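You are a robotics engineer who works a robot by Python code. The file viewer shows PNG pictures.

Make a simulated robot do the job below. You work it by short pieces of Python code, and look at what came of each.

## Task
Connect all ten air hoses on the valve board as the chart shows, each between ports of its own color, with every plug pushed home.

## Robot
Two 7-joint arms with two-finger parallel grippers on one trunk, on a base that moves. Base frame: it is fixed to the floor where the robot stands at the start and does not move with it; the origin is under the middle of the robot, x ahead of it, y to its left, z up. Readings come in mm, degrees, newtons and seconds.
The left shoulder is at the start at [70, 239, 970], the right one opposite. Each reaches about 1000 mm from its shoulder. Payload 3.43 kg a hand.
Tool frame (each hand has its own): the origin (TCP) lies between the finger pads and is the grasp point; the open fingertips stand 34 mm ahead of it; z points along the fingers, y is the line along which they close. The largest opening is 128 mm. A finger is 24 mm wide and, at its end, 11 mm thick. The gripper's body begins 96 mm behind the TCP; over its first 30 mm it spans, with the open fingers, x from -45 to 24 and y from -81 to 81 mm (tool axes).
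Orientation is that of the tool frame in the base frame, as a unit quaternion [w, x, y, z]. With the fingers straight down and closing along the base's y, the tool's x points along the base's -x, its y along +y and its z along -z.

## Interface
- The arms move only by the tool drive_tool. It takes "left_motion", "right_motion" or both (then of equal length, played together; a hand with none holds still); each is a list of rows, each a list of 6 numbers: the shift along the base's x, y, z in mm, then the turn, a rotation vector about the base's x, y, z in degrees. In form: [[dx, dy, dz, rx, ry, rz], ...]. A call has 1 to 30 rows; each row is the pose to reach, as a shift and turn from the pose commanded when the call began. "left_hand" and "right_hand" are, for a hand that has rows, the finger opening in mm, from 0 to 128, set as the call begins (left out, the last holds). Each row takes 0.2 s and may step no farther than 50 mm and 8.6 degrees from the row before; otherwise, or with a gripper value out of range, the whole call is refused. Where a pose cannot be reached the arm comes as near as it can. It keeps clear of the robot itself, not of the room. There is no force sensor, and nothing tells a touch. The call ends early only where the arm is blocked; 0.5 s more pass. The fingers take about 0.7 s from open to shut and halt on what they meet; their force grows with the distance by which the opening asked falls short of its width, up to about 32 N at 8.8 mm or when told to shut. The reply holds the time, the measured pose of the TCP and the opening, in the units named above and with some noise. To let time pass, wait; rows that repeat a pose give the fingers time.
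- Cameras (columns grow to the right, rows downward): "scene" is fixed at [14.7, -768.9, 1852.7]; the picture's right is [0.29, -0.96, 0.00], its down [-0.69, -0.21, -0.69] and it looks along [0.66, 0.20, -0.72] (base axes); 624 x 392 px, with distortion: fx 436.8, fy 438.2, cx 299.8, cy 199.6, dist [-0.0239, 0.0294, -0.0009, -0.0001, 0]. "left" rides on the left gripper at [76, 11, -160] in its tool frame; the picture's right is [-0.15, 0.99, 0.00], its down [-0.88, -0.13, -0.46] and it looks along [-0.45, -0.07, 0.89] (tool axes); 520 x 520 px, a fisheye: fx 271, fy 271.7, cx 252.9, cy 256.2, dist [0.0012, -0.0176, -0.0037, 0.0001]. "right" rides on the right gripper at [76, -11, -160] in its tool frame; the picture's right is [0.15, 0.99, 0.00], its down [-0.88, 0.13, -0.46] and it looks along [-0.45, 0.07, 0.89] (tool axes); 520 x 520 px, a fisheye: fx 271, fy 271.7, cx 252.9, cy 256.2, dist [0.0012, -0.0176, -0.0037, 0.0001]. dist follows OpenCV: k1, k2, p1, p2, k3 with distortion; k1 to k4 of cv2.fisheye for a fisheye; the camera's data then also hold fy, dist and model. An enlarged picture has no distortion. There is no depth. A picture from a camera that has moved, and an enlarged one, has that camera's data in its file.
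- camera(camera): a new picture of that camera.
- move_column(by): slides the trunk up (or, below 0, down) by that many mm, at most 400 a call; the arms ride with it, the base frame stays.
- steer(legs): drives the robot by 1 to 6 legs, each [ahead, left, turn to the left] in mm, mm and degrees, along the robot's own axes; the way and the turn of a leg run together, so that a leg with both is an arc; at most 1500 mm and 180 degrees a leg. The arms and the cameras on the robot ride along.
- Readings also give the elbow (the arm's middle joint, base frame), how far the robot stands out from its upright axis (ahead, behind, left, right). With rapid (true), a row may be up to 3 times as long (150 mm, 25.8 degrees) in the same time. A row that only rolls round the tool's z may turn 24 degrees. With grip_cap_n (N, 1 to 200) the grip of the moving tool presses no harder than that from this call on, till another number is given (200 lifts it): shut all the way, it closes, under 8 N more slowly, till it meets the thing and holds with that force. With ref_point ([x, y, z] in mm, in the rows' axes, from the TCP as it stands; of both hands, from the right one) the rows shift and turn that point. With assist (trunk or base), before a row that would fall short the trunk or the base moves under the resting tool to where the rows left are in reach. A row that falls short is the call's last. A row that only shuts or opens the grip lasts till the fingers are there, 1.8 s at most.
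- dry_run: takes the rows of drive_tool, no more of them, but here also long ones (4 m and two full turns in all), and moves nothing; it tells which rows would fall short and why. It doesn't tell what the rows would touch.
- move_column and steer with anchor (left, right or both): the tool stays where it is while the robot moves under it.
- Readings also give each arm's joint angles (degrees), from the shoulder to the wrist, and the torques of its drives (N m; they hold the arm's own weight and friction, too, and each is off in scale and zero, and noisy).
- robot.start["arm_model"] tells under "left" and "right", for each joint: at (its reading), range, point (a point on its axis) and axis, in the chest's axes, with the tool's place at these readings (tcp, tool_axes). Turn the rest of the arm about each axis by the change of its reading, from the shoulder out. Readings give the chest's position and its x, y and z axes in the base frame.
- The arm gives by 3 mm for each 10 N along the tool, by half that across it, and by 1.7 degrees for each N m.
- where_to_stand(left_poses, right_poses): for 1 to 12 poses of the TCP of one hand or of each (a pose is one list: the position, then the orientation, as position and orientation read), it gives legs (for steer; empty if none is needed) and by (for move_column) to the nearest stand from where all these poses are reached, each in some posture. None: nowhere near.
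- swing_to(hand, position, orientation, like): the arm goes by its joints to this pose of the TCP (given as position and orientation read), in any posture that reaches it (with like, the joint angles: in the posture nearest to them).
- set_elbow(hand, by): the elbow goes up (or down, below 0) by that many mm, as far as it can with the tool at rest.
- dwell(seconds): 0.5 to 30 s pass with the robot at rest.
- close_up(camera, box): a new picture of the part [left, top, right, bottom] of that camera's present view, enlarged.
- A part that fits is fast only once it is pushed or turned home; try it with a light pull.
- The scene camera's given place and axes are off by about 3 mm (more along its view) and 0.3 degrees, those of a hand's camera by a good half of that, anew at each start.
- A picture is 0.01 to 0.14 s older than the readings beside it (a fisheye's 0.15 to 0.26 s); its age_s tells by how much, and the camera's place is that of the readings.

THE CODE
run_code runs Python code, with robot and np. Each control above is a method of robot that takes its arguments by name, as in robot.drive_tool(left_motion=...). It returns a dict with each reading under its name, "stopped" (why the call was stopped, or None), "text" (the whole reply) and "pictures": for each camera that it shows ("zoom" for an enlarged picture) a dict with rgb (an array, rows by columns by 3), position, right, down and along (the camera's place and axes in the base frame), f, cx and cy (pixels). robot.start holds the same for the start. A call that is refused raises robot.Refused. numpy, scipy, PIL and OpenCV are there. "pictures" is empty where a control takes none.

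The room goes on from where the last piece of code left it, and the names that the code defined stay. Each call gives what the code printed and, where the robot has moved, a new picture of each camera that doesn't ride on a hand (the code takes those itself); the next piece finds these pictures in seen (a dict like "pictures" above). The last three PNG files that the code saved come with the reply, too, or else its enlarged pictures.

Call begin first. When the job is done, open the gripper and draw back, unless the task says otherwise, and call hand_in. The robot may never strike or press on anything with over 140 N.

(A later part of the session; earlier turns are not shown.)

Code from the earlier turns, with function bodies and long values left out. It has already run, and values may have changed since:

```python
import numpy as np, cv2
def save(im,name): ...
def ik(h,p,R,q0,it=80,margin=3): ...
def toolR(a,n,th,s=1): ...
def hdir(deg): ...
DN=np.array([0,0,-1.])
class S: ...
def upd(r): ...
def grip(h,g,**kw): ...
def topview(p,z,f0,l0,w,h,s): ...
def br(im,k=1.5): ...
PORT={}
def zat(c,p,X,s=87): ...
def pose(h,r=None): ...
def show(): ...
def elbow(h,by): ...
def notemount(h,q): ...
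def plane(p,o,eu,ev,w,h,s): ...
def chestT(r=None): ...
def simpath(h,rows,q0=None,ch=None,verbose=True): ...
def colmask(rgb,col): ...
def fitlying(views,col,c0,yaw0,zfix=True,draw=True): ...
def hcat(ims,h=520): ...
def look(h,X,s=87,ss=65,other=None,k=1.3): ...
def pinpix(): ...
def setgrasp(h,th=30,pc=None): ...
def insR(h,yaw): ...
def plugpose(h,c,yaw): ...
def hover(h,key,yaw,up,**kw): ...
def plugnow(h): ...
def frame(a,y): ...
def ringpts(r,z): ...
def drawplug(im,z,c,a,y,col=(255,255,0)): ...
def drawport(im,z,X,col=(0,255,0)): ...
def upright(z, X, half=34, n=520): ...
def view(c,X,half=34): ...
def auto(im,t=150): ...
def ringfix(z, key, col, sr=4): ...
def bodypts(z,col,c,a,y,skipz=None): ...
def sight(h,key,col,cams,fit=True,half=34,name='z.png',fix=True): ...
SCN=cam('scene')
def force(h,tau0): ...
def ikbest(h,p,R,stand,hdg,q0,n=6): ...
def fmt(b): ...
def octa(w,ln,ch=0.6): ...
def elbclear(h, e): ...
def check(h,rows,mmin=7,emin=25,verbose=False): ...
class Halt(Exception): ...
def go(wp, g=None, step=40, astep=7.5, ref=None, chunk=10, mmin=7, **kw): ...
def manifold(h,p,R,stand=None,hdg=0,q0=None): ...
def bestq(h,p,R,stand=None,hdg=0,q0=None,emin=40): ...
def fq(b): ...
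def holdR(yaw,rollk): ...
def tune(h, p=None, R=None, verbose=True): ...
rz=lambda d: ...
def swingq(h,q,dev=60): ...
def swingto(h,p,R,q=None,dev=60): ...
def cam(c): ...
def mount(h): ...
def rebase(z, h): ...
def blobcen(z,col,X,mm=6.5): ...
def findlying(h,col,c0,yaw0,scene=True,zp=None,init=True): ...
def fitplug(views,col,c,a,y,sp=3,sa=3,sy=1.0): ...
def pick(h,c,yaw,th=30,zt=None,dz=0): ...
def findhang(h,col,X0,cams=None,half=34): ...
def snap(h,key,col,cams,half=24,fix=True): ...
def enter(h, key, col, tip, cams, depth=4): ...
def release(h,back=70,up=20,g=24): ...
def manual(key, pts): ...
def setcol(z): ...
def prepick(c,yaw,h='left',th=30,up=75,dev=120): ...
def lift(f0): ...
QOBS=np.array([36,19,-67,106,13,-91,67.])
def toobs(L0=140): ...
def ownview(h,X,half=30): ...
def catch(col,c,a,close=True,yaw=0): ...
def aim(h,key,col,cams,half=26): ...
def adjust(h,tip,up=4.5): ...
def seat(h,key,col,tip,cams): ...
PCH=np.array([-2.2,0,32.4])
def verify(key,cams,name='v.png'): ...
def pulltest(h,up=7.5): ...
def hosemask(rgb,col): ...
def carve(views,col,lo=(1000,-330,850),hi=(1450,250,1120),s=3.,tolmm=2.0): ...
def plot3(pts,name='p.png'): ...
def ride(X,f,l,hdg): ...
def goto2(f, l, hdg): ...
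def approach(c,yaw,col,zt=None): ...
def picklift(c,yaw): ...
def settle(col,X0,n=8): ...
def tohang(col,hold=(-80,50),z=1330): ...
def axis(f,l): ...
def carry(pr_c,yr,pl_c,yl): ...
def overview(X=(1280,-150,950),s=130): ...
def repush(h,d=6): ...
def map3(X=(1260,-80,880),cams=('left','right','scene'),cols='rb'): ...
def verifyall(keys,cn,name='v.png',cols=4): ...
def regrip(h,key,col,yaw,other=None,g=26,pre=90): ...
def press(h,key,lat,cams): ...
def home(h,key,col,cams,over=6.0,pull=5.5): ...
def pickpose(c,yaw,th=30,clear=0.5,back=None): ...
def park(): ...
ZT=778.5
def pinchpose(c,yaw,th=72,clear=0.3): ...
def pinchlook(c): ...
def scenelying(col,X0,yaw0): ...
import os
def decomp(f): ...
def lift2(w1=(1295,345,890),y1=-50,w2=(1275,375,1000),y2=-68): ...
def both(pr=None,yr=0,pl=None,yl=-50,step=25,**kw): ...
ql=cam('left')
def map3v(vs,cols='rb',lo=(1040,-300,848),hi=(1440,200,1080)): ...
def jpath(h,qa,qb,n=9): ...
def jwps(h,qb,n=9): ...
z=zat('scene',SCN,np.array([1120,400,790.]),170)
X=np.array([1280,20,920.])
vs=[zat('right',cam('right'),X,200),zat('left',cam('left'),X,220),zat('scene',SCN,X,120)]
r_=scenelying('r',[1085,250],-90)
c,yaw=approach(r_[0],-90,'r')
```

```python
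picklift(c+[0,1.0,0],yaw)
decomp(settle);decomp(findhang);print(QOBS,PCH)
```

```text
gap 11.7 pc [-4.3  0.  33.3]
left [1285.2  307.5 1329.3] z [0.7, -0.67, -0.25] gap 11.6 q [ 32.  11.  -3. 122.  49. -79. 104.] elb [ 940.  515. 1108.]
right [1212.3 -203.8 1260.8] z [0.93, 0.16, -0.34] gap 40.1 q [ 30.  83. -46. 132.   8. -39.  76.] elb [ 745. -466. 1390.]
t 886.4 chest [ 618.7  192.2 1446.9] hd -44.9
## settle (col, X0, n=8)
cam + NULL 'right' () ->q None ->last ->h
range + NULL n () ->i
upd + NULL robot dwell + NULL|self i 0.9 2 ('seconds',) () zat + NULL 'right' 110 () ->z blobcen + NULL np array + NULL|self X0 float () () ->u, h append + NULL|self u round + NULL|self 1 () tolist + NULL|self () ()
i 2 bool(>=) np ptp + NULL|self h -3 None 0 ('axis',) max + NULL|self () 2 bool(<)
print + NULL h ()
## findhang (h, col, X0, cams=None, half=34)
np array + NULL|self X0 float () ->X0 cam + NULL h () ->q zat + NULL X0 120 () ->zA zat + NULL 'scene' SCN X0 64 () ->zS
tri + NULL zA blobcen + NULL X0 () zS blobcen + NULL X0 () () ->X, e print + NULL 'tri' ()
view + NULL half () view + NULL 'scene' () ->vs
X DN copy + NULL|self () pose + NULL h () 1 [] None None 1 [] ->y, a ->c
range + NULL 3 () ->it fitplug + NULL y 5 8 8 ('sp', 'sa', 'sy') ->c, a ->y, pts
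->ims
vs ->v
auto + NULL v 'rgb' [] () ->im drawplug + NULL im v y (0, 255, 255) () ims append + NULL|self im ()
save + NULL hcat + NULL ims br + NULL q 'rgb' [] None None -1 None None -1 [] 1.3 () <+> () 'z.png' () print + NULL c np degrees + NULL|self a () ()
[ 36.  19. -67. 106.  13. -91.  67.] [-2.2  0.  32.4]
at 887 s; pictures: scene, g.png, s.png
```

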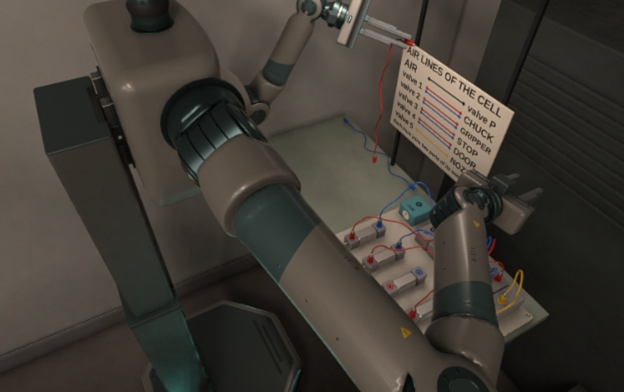

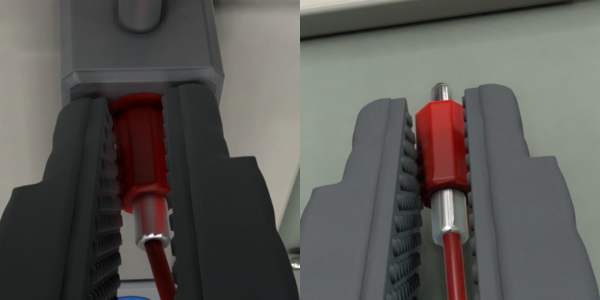

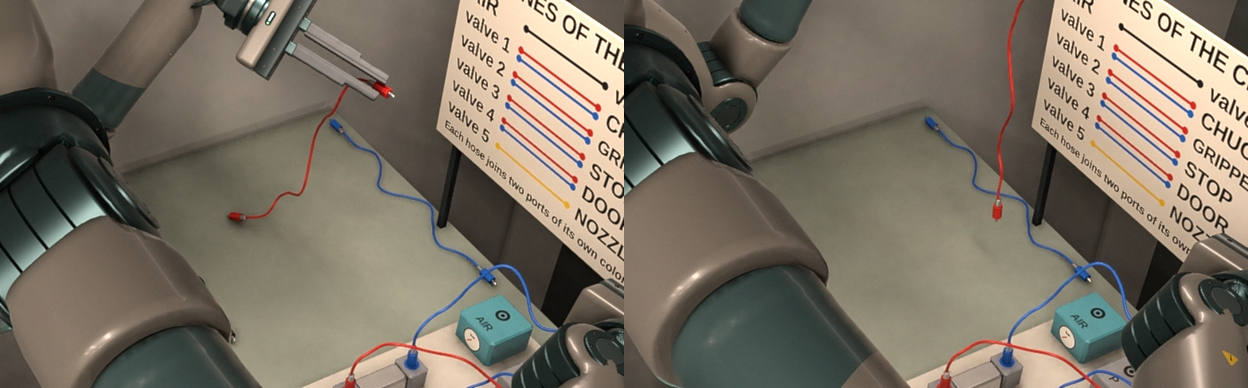

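```python
def tohang2(col,dl=55,z=1330,hold=(-80,50),find=True):
    R=toolR(DN,hdir(0),30);p=np.array([1190,140+dl-40,1010.]);cc,C=chestT();q,ok=ik('right',C.T@(p-cc),C.T@R,QOBS)
    swingto('right',p,R,q,dev=130);grip('right',50)
    go({'right':[([1190,140+dl,960],R)]},step=25)
    go({'left':[([1270,100+dl,z],holdR(*hold))]},step=14)
    upd(robot.dwell(seconds=4))
    if find:
        settle(col,np.array([1278,150+dl,890.]));return findhang('right',col,(1278,150+dl,890))
c,a=tohang2('r');show()
```

```text
[[234.1, 266.7], [234.2, 266.7], [234.2, 266.7]]
tri [1280.7  199.2  889. ] [0.29, 0.29]
[1280.6  199.2  892.8] [  3.8   3.4 -57.1]
left [1270.8  154.9 1330.8] z [0.53, -0.79, -0.32] gap 11.6 q [ 37.  -1. -14. 116.  44. -83. 112.] elb [ 972.  419. 1129.]
right [1191.5  193.3  960. ] z [0.5, -0.0, -0.87] gap 50.2 q [ 37.  14. -68. 102.  11. -92.  69.] elb [ 951. -118. 1123.]
t 906.6 chest [ 620.4  194.6 1450.1] hd -44.9
at 907 s; pictures: scene, z.png
```

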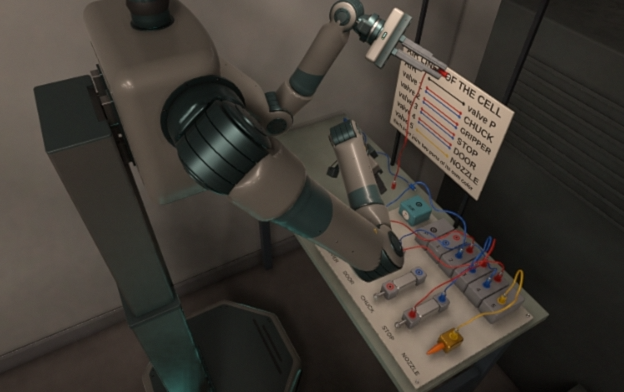

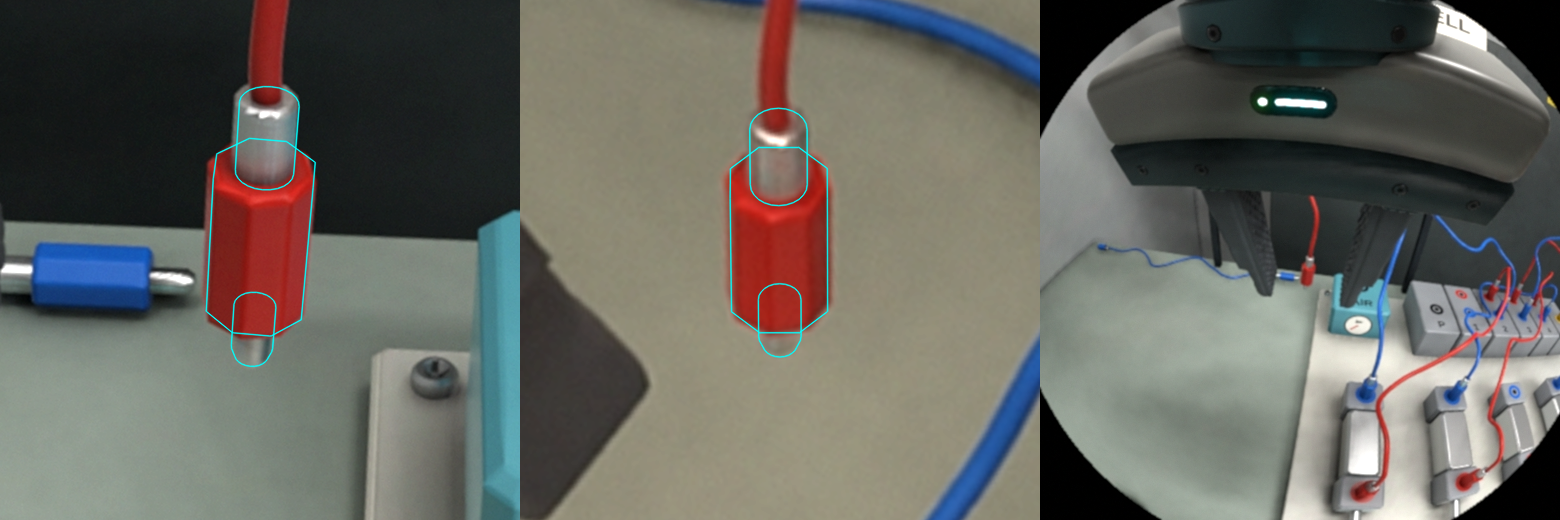

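```python
catch('r',c+[-2.0,0,0.5],axis(3.8,3.0));os.replace('z.png','e.png')
assert 11<S.r['right_finger_gap']<13
def carry2():
    p,R=pose('right')
    go({'left':[((1265,270,1240),holdR(-80,50))],'right':[(p+[0,-15,70],R)]},step=20)
    go({'left':[((1255,290,1230),holdR(-80,50))],'right':[(p+[0,-60,130],R)]},step=20)
    go({'left':[plugpose('left',[1220,235,1085],-60)],'right':[plugpose('right',[1275,0,1050],0)]},ref=dict(S.pc),step=30)
carry2();show()
overview((1280,0,900),120)
```

```text
shift [ 2.4 -0.7 -0.2]
gap 12.4
left [1208.7  253.7 1111.2] z [0.25, -0.43, -0.87] gap 11.6 q [ 42.  26. -44. 112.  54. -89.  -1.] elb [ 967.  605. 1174.]
right [1258.1   -0.7 1075.9] z [0.5, -0.0, -0.87] gap 12.3 q [ 45.  36. -56. 113.  32. -90.  58.] elb [ 953. -278. 1207.]
t 919.8 chest [ 620.1  193.4 1448.6] hd -44.9
at 920 s; pictures: scene, e.png, s.png
```

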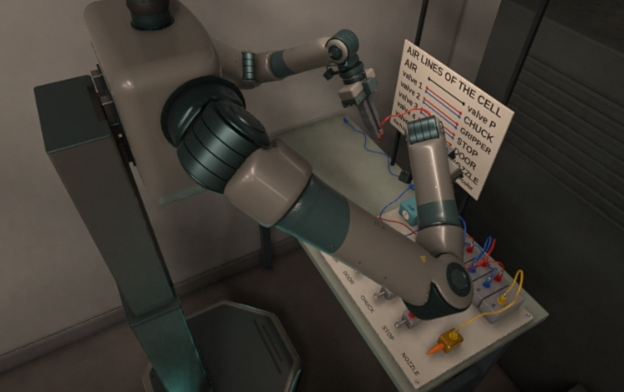

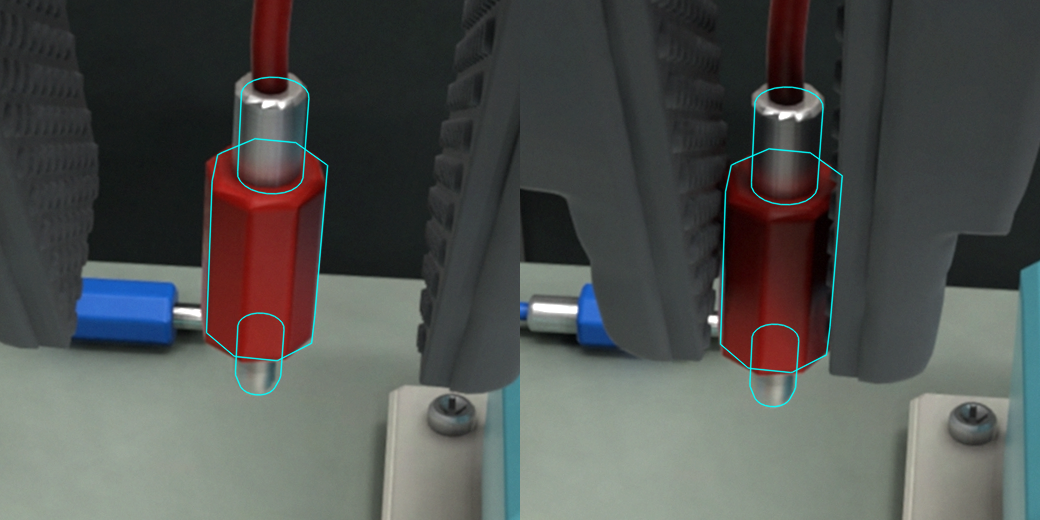

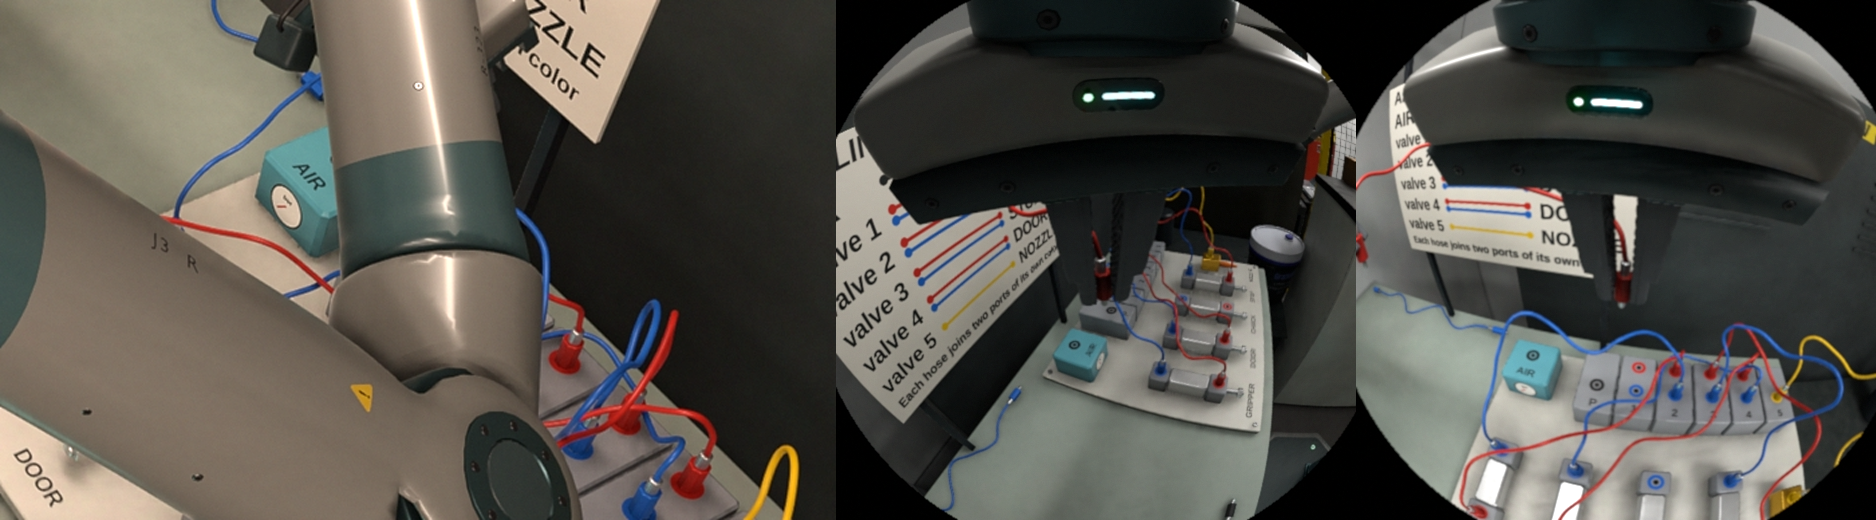

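```python
goto2(622,100,-45.5);setcol(1420)
X=PORT['1r']
both([1352,-28,1010],0,[1280,200,1040],-45)
both([1356,-28,920],0,[1295,195,1010],-45,step=15)
both(X+[2,0,22+9],0,step=10)
aim('right','1r','r',['right','left']);os.replace('z.png','e.png');overview((1280,-20,900),110);show()
```

```text
right ring 0.55 hole px [250. 393.]
left ring 0.76 hole px [265. 399.]
cmd tip [ 2.1 -0.2  9.2]
left [1280.4  210.  1035.7] z [0.35, -0.35, -0.87] gap 11.6 q [ 40.  27. -42. 103.  47. -82.   2.] elb [ 956.  510. 1132.]
right [1334.4  -31.2  901.2] z [0.5, 0.0, -0.87] gap 12.3 q [ 42.  22. -61.  84.  22. -72.  54.] elb [ 976. -274. 1127.]
t 928.3 chest [ 627.    97.8 1419.1] hd -45.0
at 928 s; pictures: scene, e.png, s.png
```

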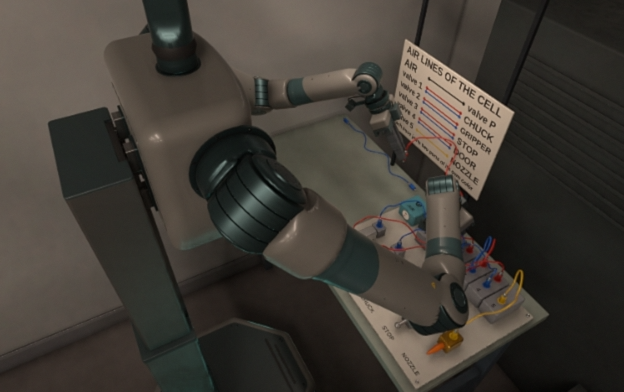

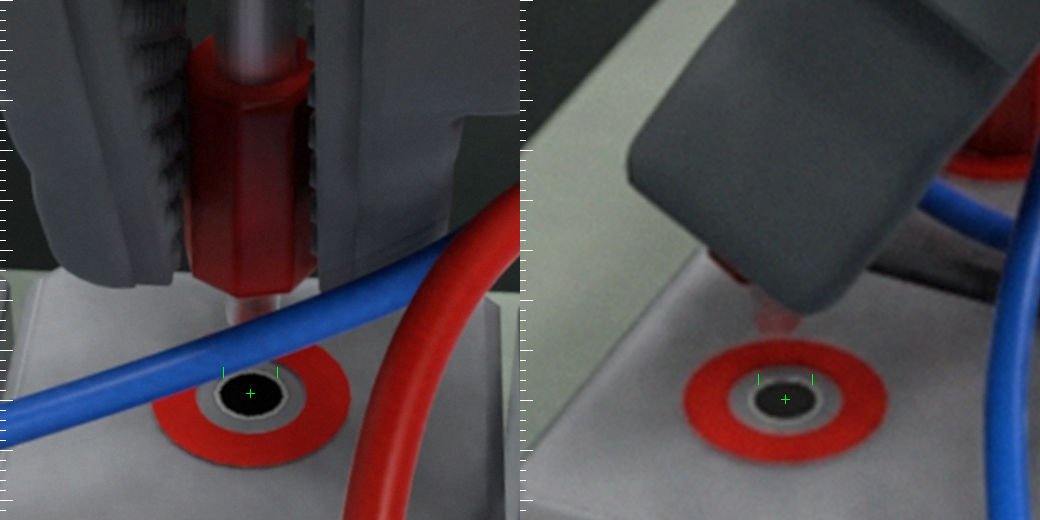

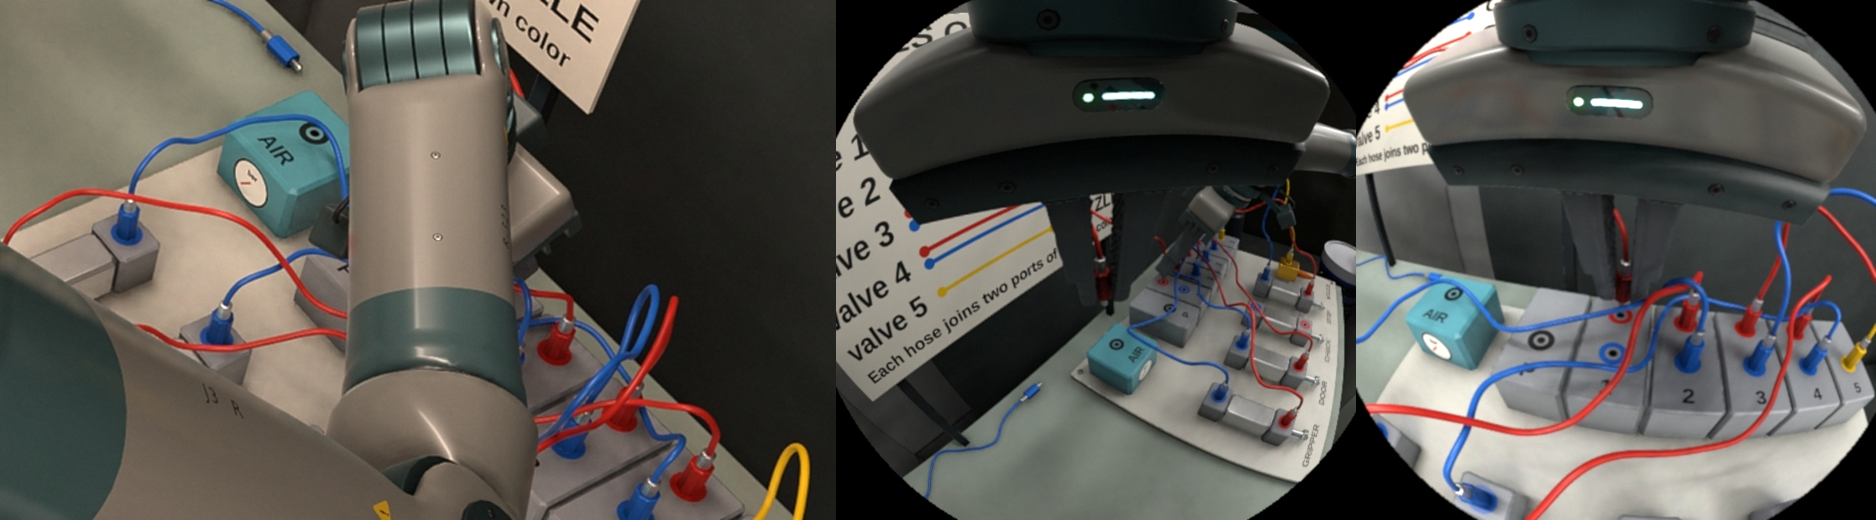

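```python
tip=manual('1r',[(252,343,251,394),(777,338,785,399)])
adjust('right',tip,4.5);aim('right','1r','r',['right','left'])
```

```text
tip [ 0.8 -0.2  7.7] [0.26, 0.26]
right ring 0.49 hole px [262. 376.]
left ring 0.69 hole px [265. 398.]
cmd tip [ 1.2 -0.1  6. ]
at 929 s; pictures: scene, z.png
```

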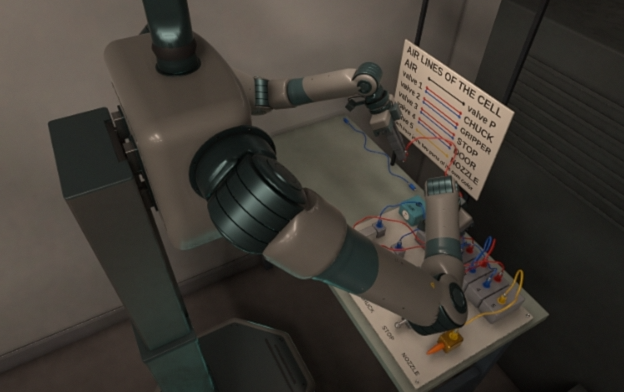

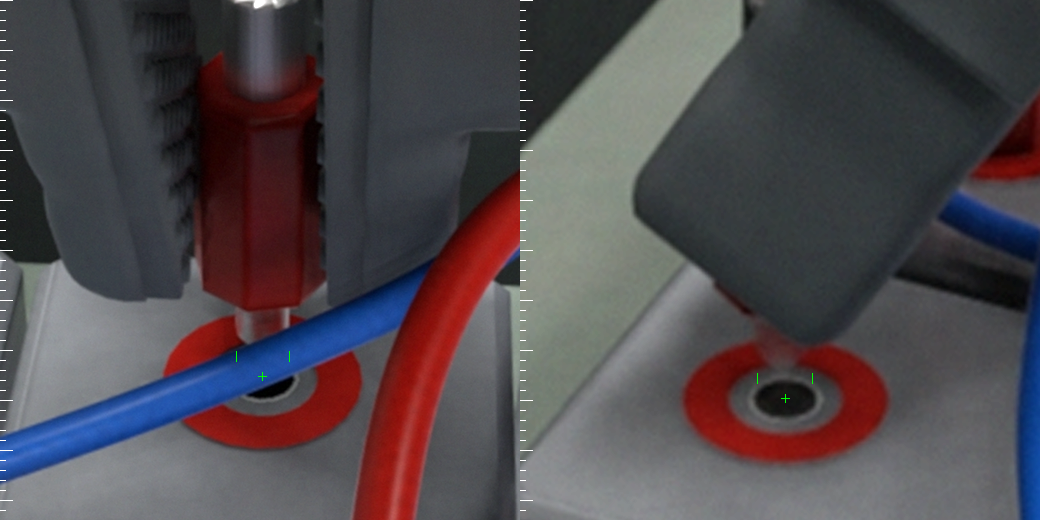

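```python
tip=manual('1r',[(263,354,263,379),(783,369,785,399)])
seat('right','1r','r',tip,['right','left'])
```

```text
tip [0.2 0.  4.3] [0.05, 0.05]
enter: meas-cmd [-0.1 -1.1  1. ] force [ 0.2  0.8 -1. ]
push: meas-cmd [-0.9 -1.2  5.6] force [-2.9  2.  -7.8] gap 12.3
pull: moved [0.5 0.1 0.3] force [-4.9  0.  10. ]
push2: moved [0.  0.1 0.1] force [  1.6   3.5 -11.2]
face in tool [ 4.7  1.4 43.4] expected [ 3.8  0.  42.8]
at 936 s; pictures: scene, e.png, z.png
```

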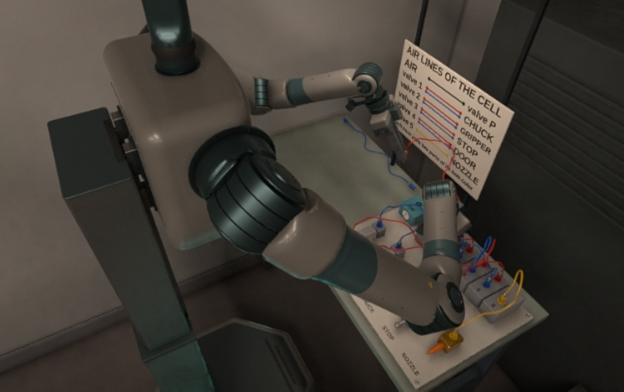

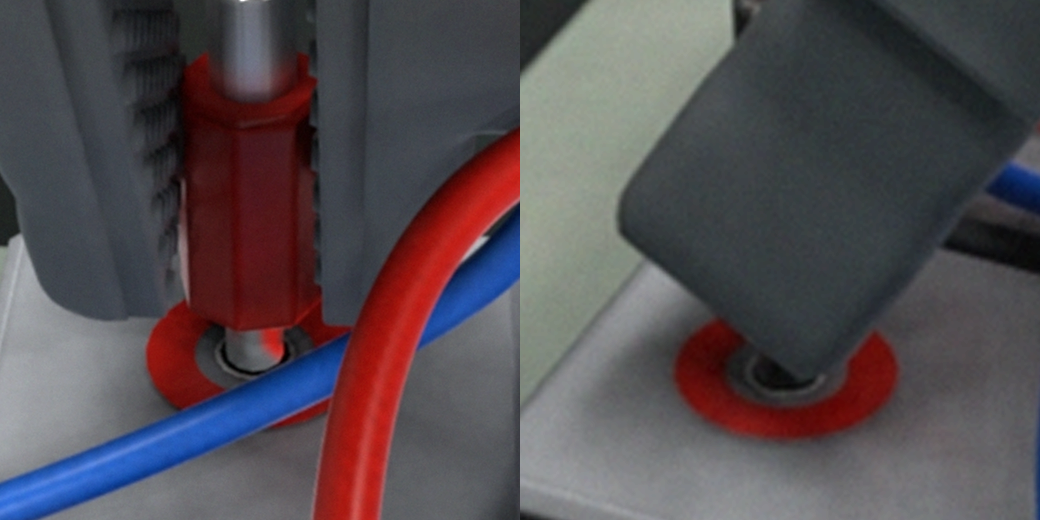

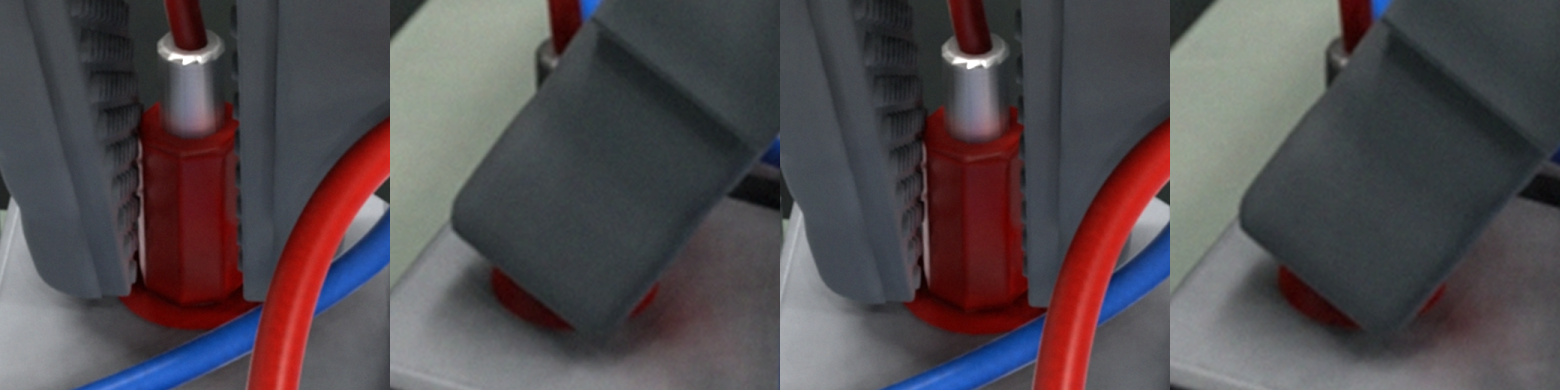

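```python
release('right',back=70,up=30,g=24)
verifyall(['1r','2r','2b'],'left','w.png')
go({'right':[([1200,-70,1070],toolR(DN,hdir(5),42))]})
go({'right':[([1110,-220,1080],toolR(DN,hdir(45),45)),([1010,-270,1040],toolR(DN,hdir(62),48)),([1010,-275,965],toolR(DN,hdir(64),48))]},g={'right':100},mmin=5)
overview((1220,-20,900),120);show()
```

```text
left [1280.1  210.3 1035.1] z [0.35, -0.35, -0.87] gap 11.6 q [ 40.  27. -42. 102.  47. -82.   2.] elb [ 958.  511. 1135.]
right [1009.5 -275.8  967.2] z [0.32, 0.67, -0.67] gap 100.0 q [ 25.  85. -75. 114. 139. -18. -96.] elb [ 729. -564. 1362.]
t 946.7 chest [ 625.6   94.2 1419.7] hd -45.0
at 947 s; pictures: scene, w.png, s.png
```

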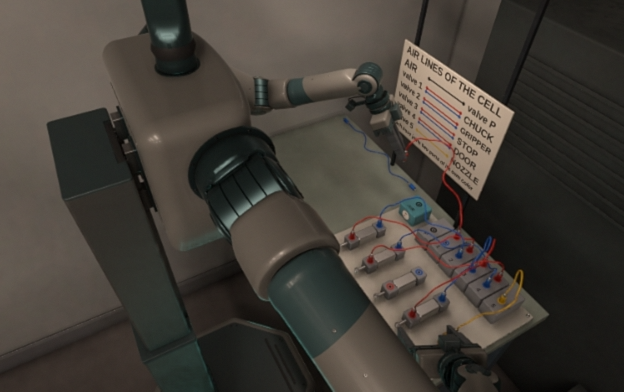

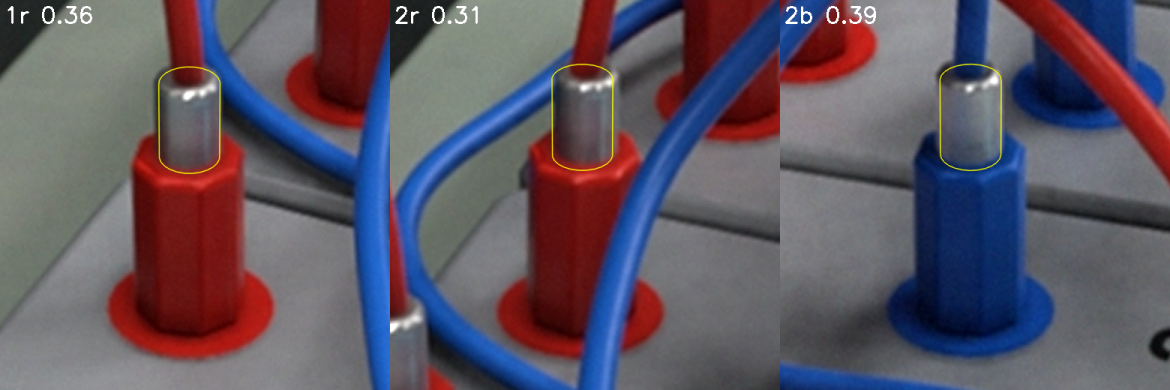

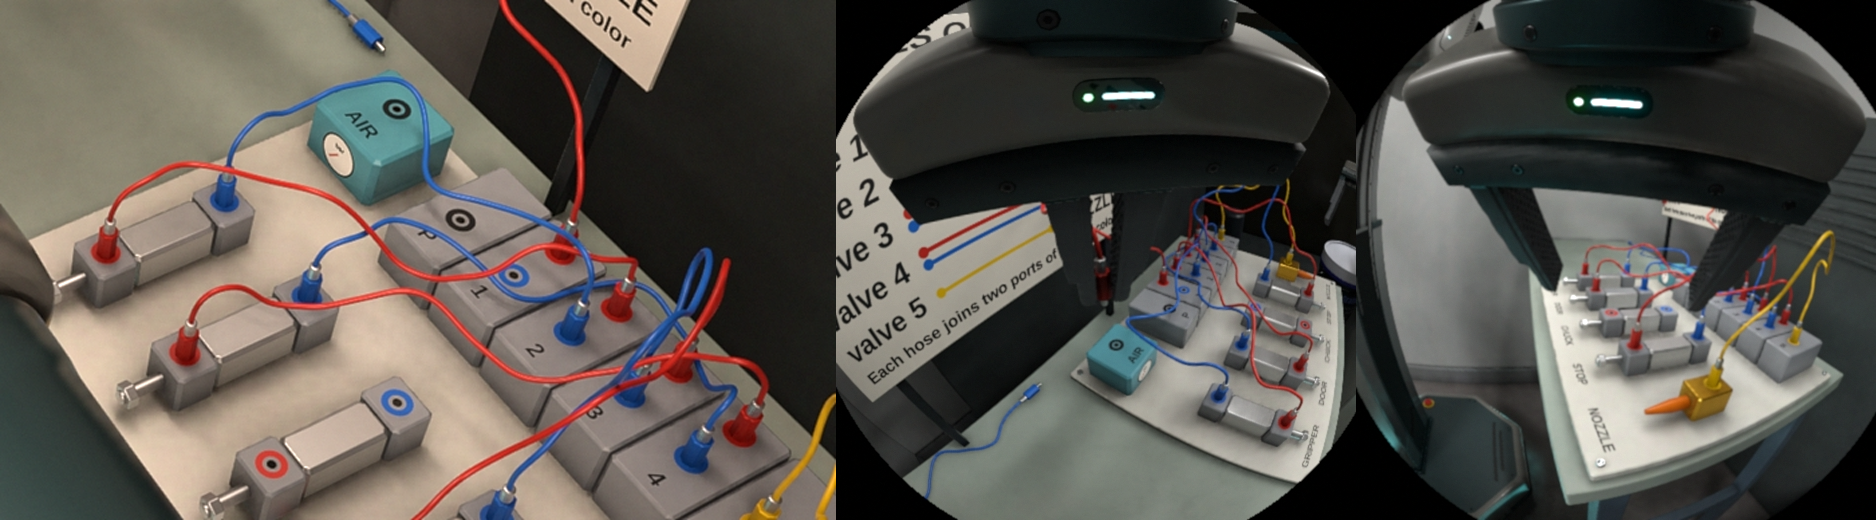

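```python
X=PORT['Cr']
go({'left':[plugpose('left',[1190,40,1050],-55),plugpose('left',[1090,-62,970],-55)]},ref=dict(S.pc),step=25)
go({'left':[plugpose('left',X+[0,0,22+8],-55)]},ref=dict(S.pc),step=14)
aim('left','Cr','r',['left','right']);os.replace('z.png','e.png');overview((1220,-40,900),120);show()
```

```text
left ring 0.68 hole px [252. 394.]
right ring 0.64 hole px [259. 419.]
cmd tip [-0.  -0.3  7.8]
left [1070.2  -52.8  884. ] z [0.29, -0.41, -0.86] gap 11.6 q [ 25.   7. -68. 102.  18. -75.  17.] elb [ 885.  362. 1038.]
right [1010.5 -276.1  966.4] z [0.32, 0.67, -0.67] gap 100.0 q [ 25.  85. -75. 114. 138. -18. -95.] elb [ 729. -569. 1358.]
t 954.1 chest [ 624.3   95.5 1420.2] hd -45.0
at 954 s; pictures: scene, e.png, s.png
```

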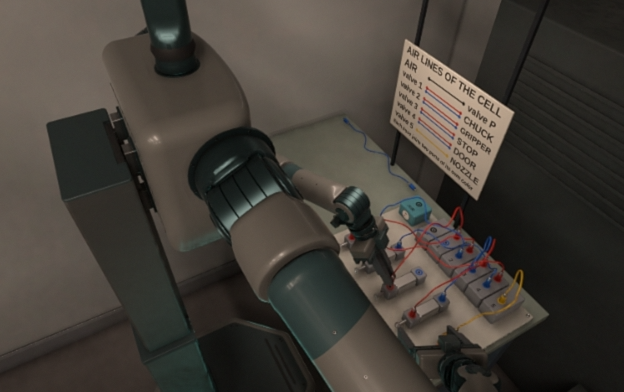

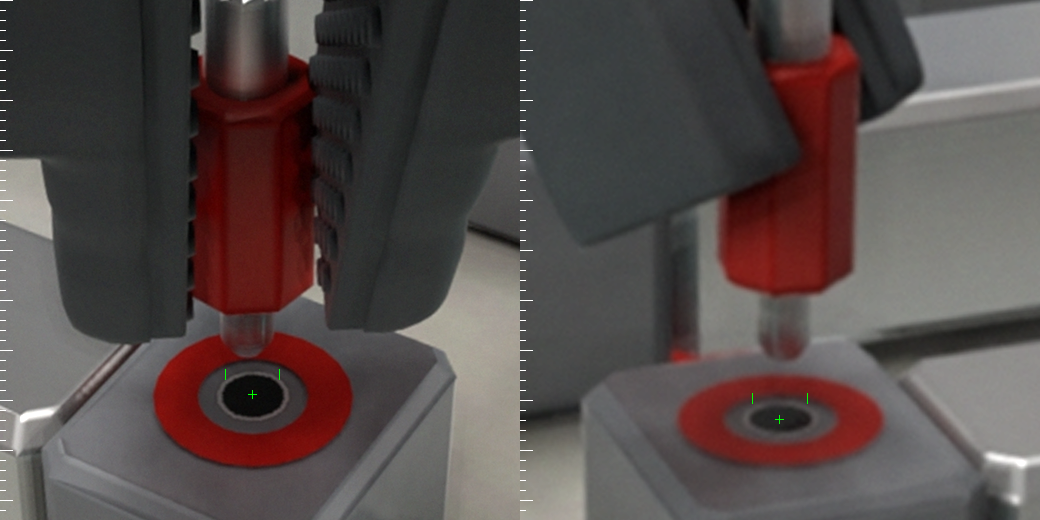

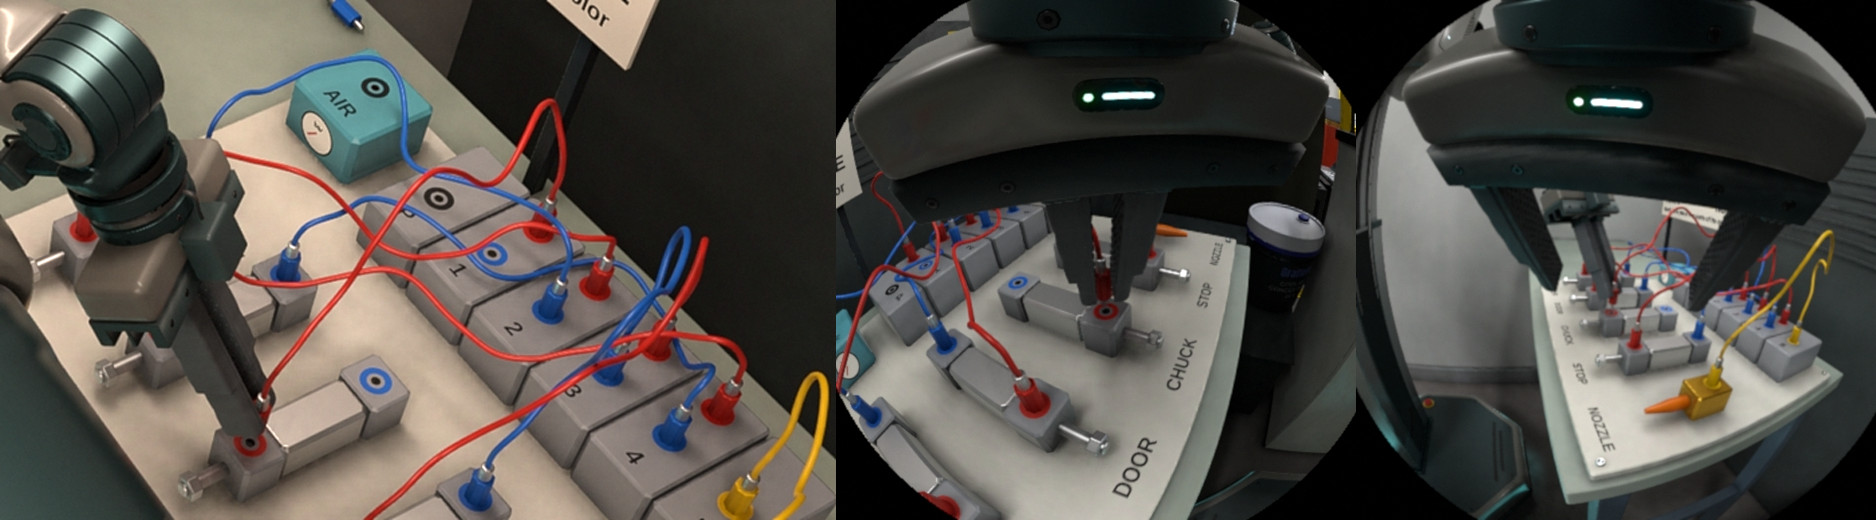

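```python
tip=manual('Cr',[(246,358,253,396),(783,362,780,420)])
adjust('left',tip,4.0);aim('left','Cr','r',['left','right'])
```

```text
tip [0.5 0.5 6.4] [0.03, 0.03]
left ring 0.58 hole px [265. 407.]
right ring 0.63 hole px [259. 418.]
cmd tip [-0.5 -0.8  5.3]
at 955 s; pictures: scene, z.png
```

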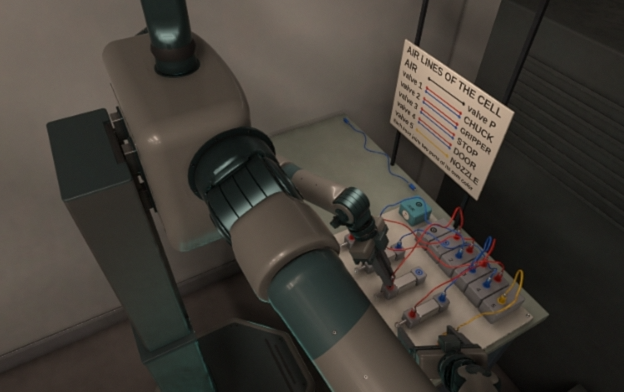

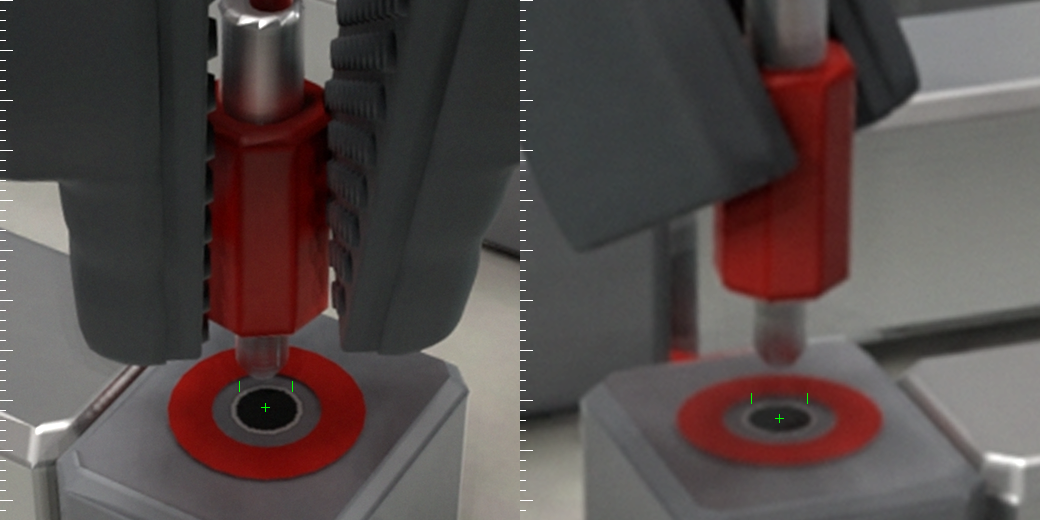

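```python
tip=manual('Cr',[(261,379,267,410),(779,368,779,419)])
seat('left','Cr','r',tip,['left','right'])
```

```text
tip [0.3 0.7 5.6] [0.02, 0.02]
enter: meas-cmd [ 1.7 -0.9  1.9] force [-1.5 -2.4 -2.7]
push: meas-cmd [ 0.4 -0.3  6.3] force [  1.4  -6.2 -14.6] gap 11.6
pull: moved [ 0.2 -0.5  0.5] force [-5.1  1.9 11.5]
push2: moved [-0.1  0.1 -0.1] force [ -0.4  -3.7 -15.1]
face in tool [ 3.   1.3 42.6] expected [ 1.7  0.  43.7]
at 961 s; pictures: scene, e.png, z.png
```

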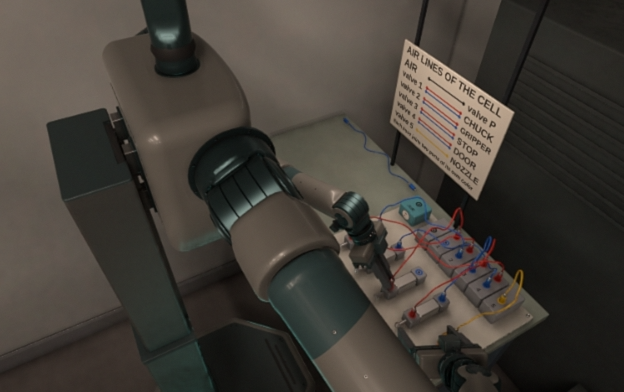

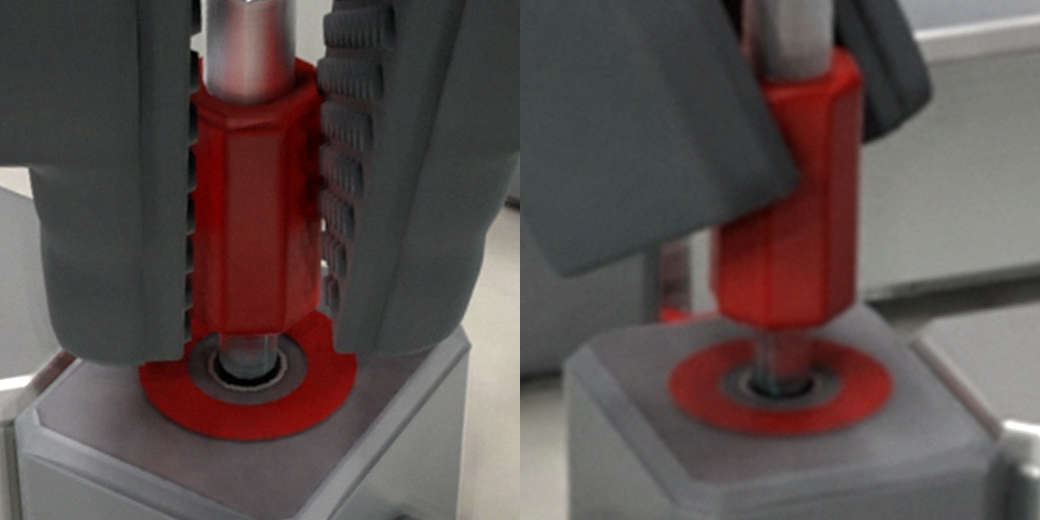

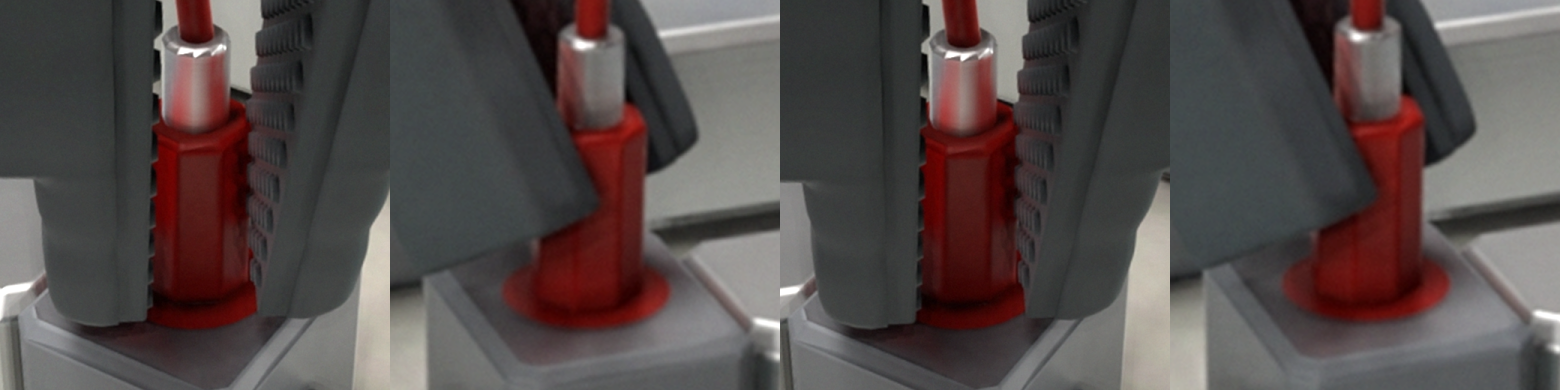

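```python
release('left',back=80,up=30)
verifyall(['Cr','Sr','Dr'],'right')
go({'left':[([1090,90,1040],toolR(DN,hdir(-55),35)),([1220,170,1080],toolR(DN,hdir(-50),42))]},g={'left':20})
elbow('right',-150);show()
go({'right':[([1060,-290,1090],toolR(DN,hdir(50),52)),([1220,-300,1230],toolR(DN,hdir(10),70))]},g={'right':40},mmin=5)
elbow('left',-50);show();overview((1260,0,900),130)
```

```text
left [1221.   168.6 1081.8] z [0.43, -0.51, -0.74] gap 20.0 q [ 36.  32. -43. 118.  46. -74.   7.] elb [ 933.  540. 1130.]
right [1011.  -275.   965.5] z [0.32, 0.67, -0.67] gap 100.0 q [-29.  59.   4. 114.  98. -50. -66.] elb [ 613. -510. 1214.]
t 969.6 chest [ 624.9   94.8 1419.6] hd -45.0
left [1220.9  167.9 1080.1] z [0.43, -0.51, -0.74] gap 20.0 q [ 27.  21. -29. 118.  42. -85.  -4.] elb [ 902.  480. 1073.]
right [1222.1 -296.9 1231. ] z [0.92, 0.16, -0.35] gap 40.0 q [  4.  48.   6. 132.  37. -58.  22.] elb [ 738. -466. 1141.]
t 973.4 chest [ 625.1   96.4 1420.3] hd -45.0
at 973 s; pictures: scene, v.png, s.png
```

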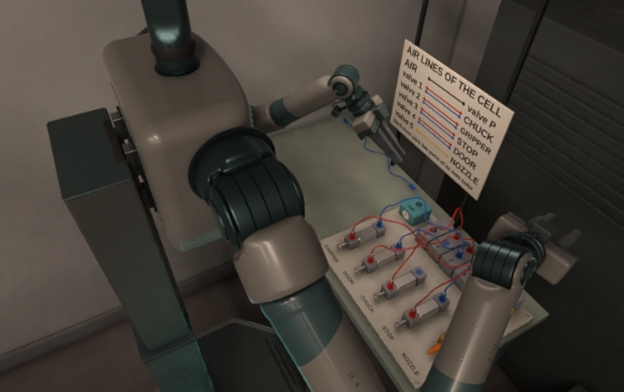

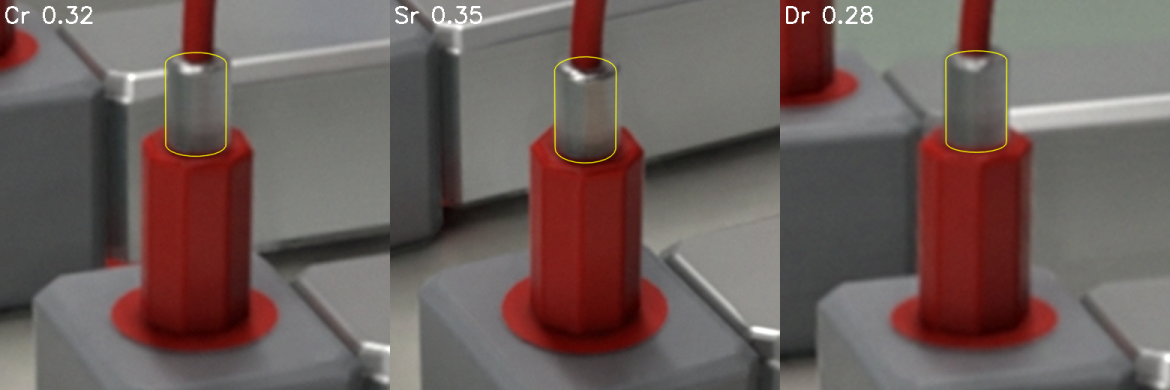

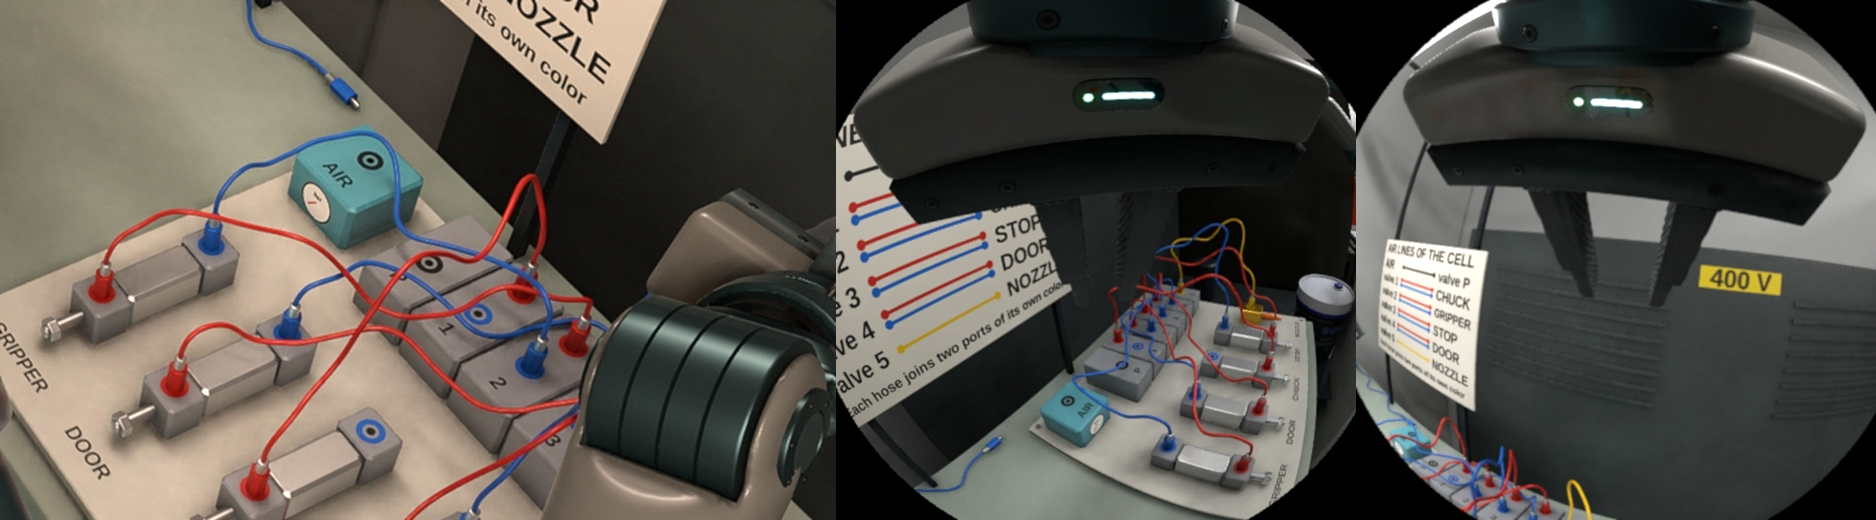

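```python
elbow('right',140);show()
goto2(620,190,-45.5);setcol(1340);show()
cp=np.array([1410,460,ZT+2.2])
p,R=pinchpose(cp,-48,62);print(p,fq(bestq('left',p,R)))
go({'left':[([1270,400,1000],toolR(DN,hdir(-40),35)),([1320,490,930],toolR(DN,hdir(-40),30))]});show()
ql=cam('left');save(cv2.resize(br(ql['rgb'][::-1,::-1],1.6),None,fx=1.6,fy=1.6,interpolation=cv2.INTER_CUBIC),'c.png')
z=zat('scene',SCN,np.array([1380,460,790.]),150);save(br(topview(z,ZT+2.2,1470,760,1160,400,0.5),1.3),'b.png')
```

```text
left [1220.8  167.8 1080. ] z [0.43, -0.51, -0.74] gap 20.0 q [ 27.  21. -29. 118.  42. -86.  -4.] elb [ 902.  480. 1073.]
right [1222.2 -297.  1231.2] z [0.93, 0.16, -0.34] gap 40.0 q [  7.  72. -14. 132.  21. -43.  54.] elb [ 740. -547. 1282.]
t 975.0 chest [ 625.    96.4 1418.2] hd -45.0
left [1218.4  261.1 1003.6] z [0.43, -0.51, -0.74] gap 20.0 q [ 28.  21. -29. 118.  42. -86.  -3.] elb [904. 569. 995.]
right [1220.  -202.9 1154.1] z [0.93, 0.16, -0.34] gap 40.0 q [  7.  72. -14. 132.  21. -43.  54.] elb [ 737. -453. 1204.]
t 978.4 chest [ 624.6  192.  1340.3] hd -45.2
[1404.4  466.2  814.5] m=30 q=[ 42.   7.   9.  50.  23. -78. -61.] elb=[ 999.  486. 1043.]
CHECK left ik True margin 27 at 3 [ 30.  30. -22. 110.  47. -88.  -5.] elbow clear 12 end [ 32.  33. -21.  90.  51. -81. -20.] [ 915.  653. 1046.]
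Traceback (most recent call last):
  File "code207", line 5, in <module>
    go({'left':[([1270,400,1000],toolR(DN,hdir(-40),35)),([1320,490,930],toolR(DN,hdir(-40),30))]});show()
    ~~^^^^^^^^^^^^^^^^^^^^^^^^^^^^^^^^^^^^^^^^^^^^^^^^^^^^^^^^^^^^^^^^^^^^^^^^^^^^^^^^^^^^^^^^^^^^^
Halt
at 978 s; pictures: scene
```

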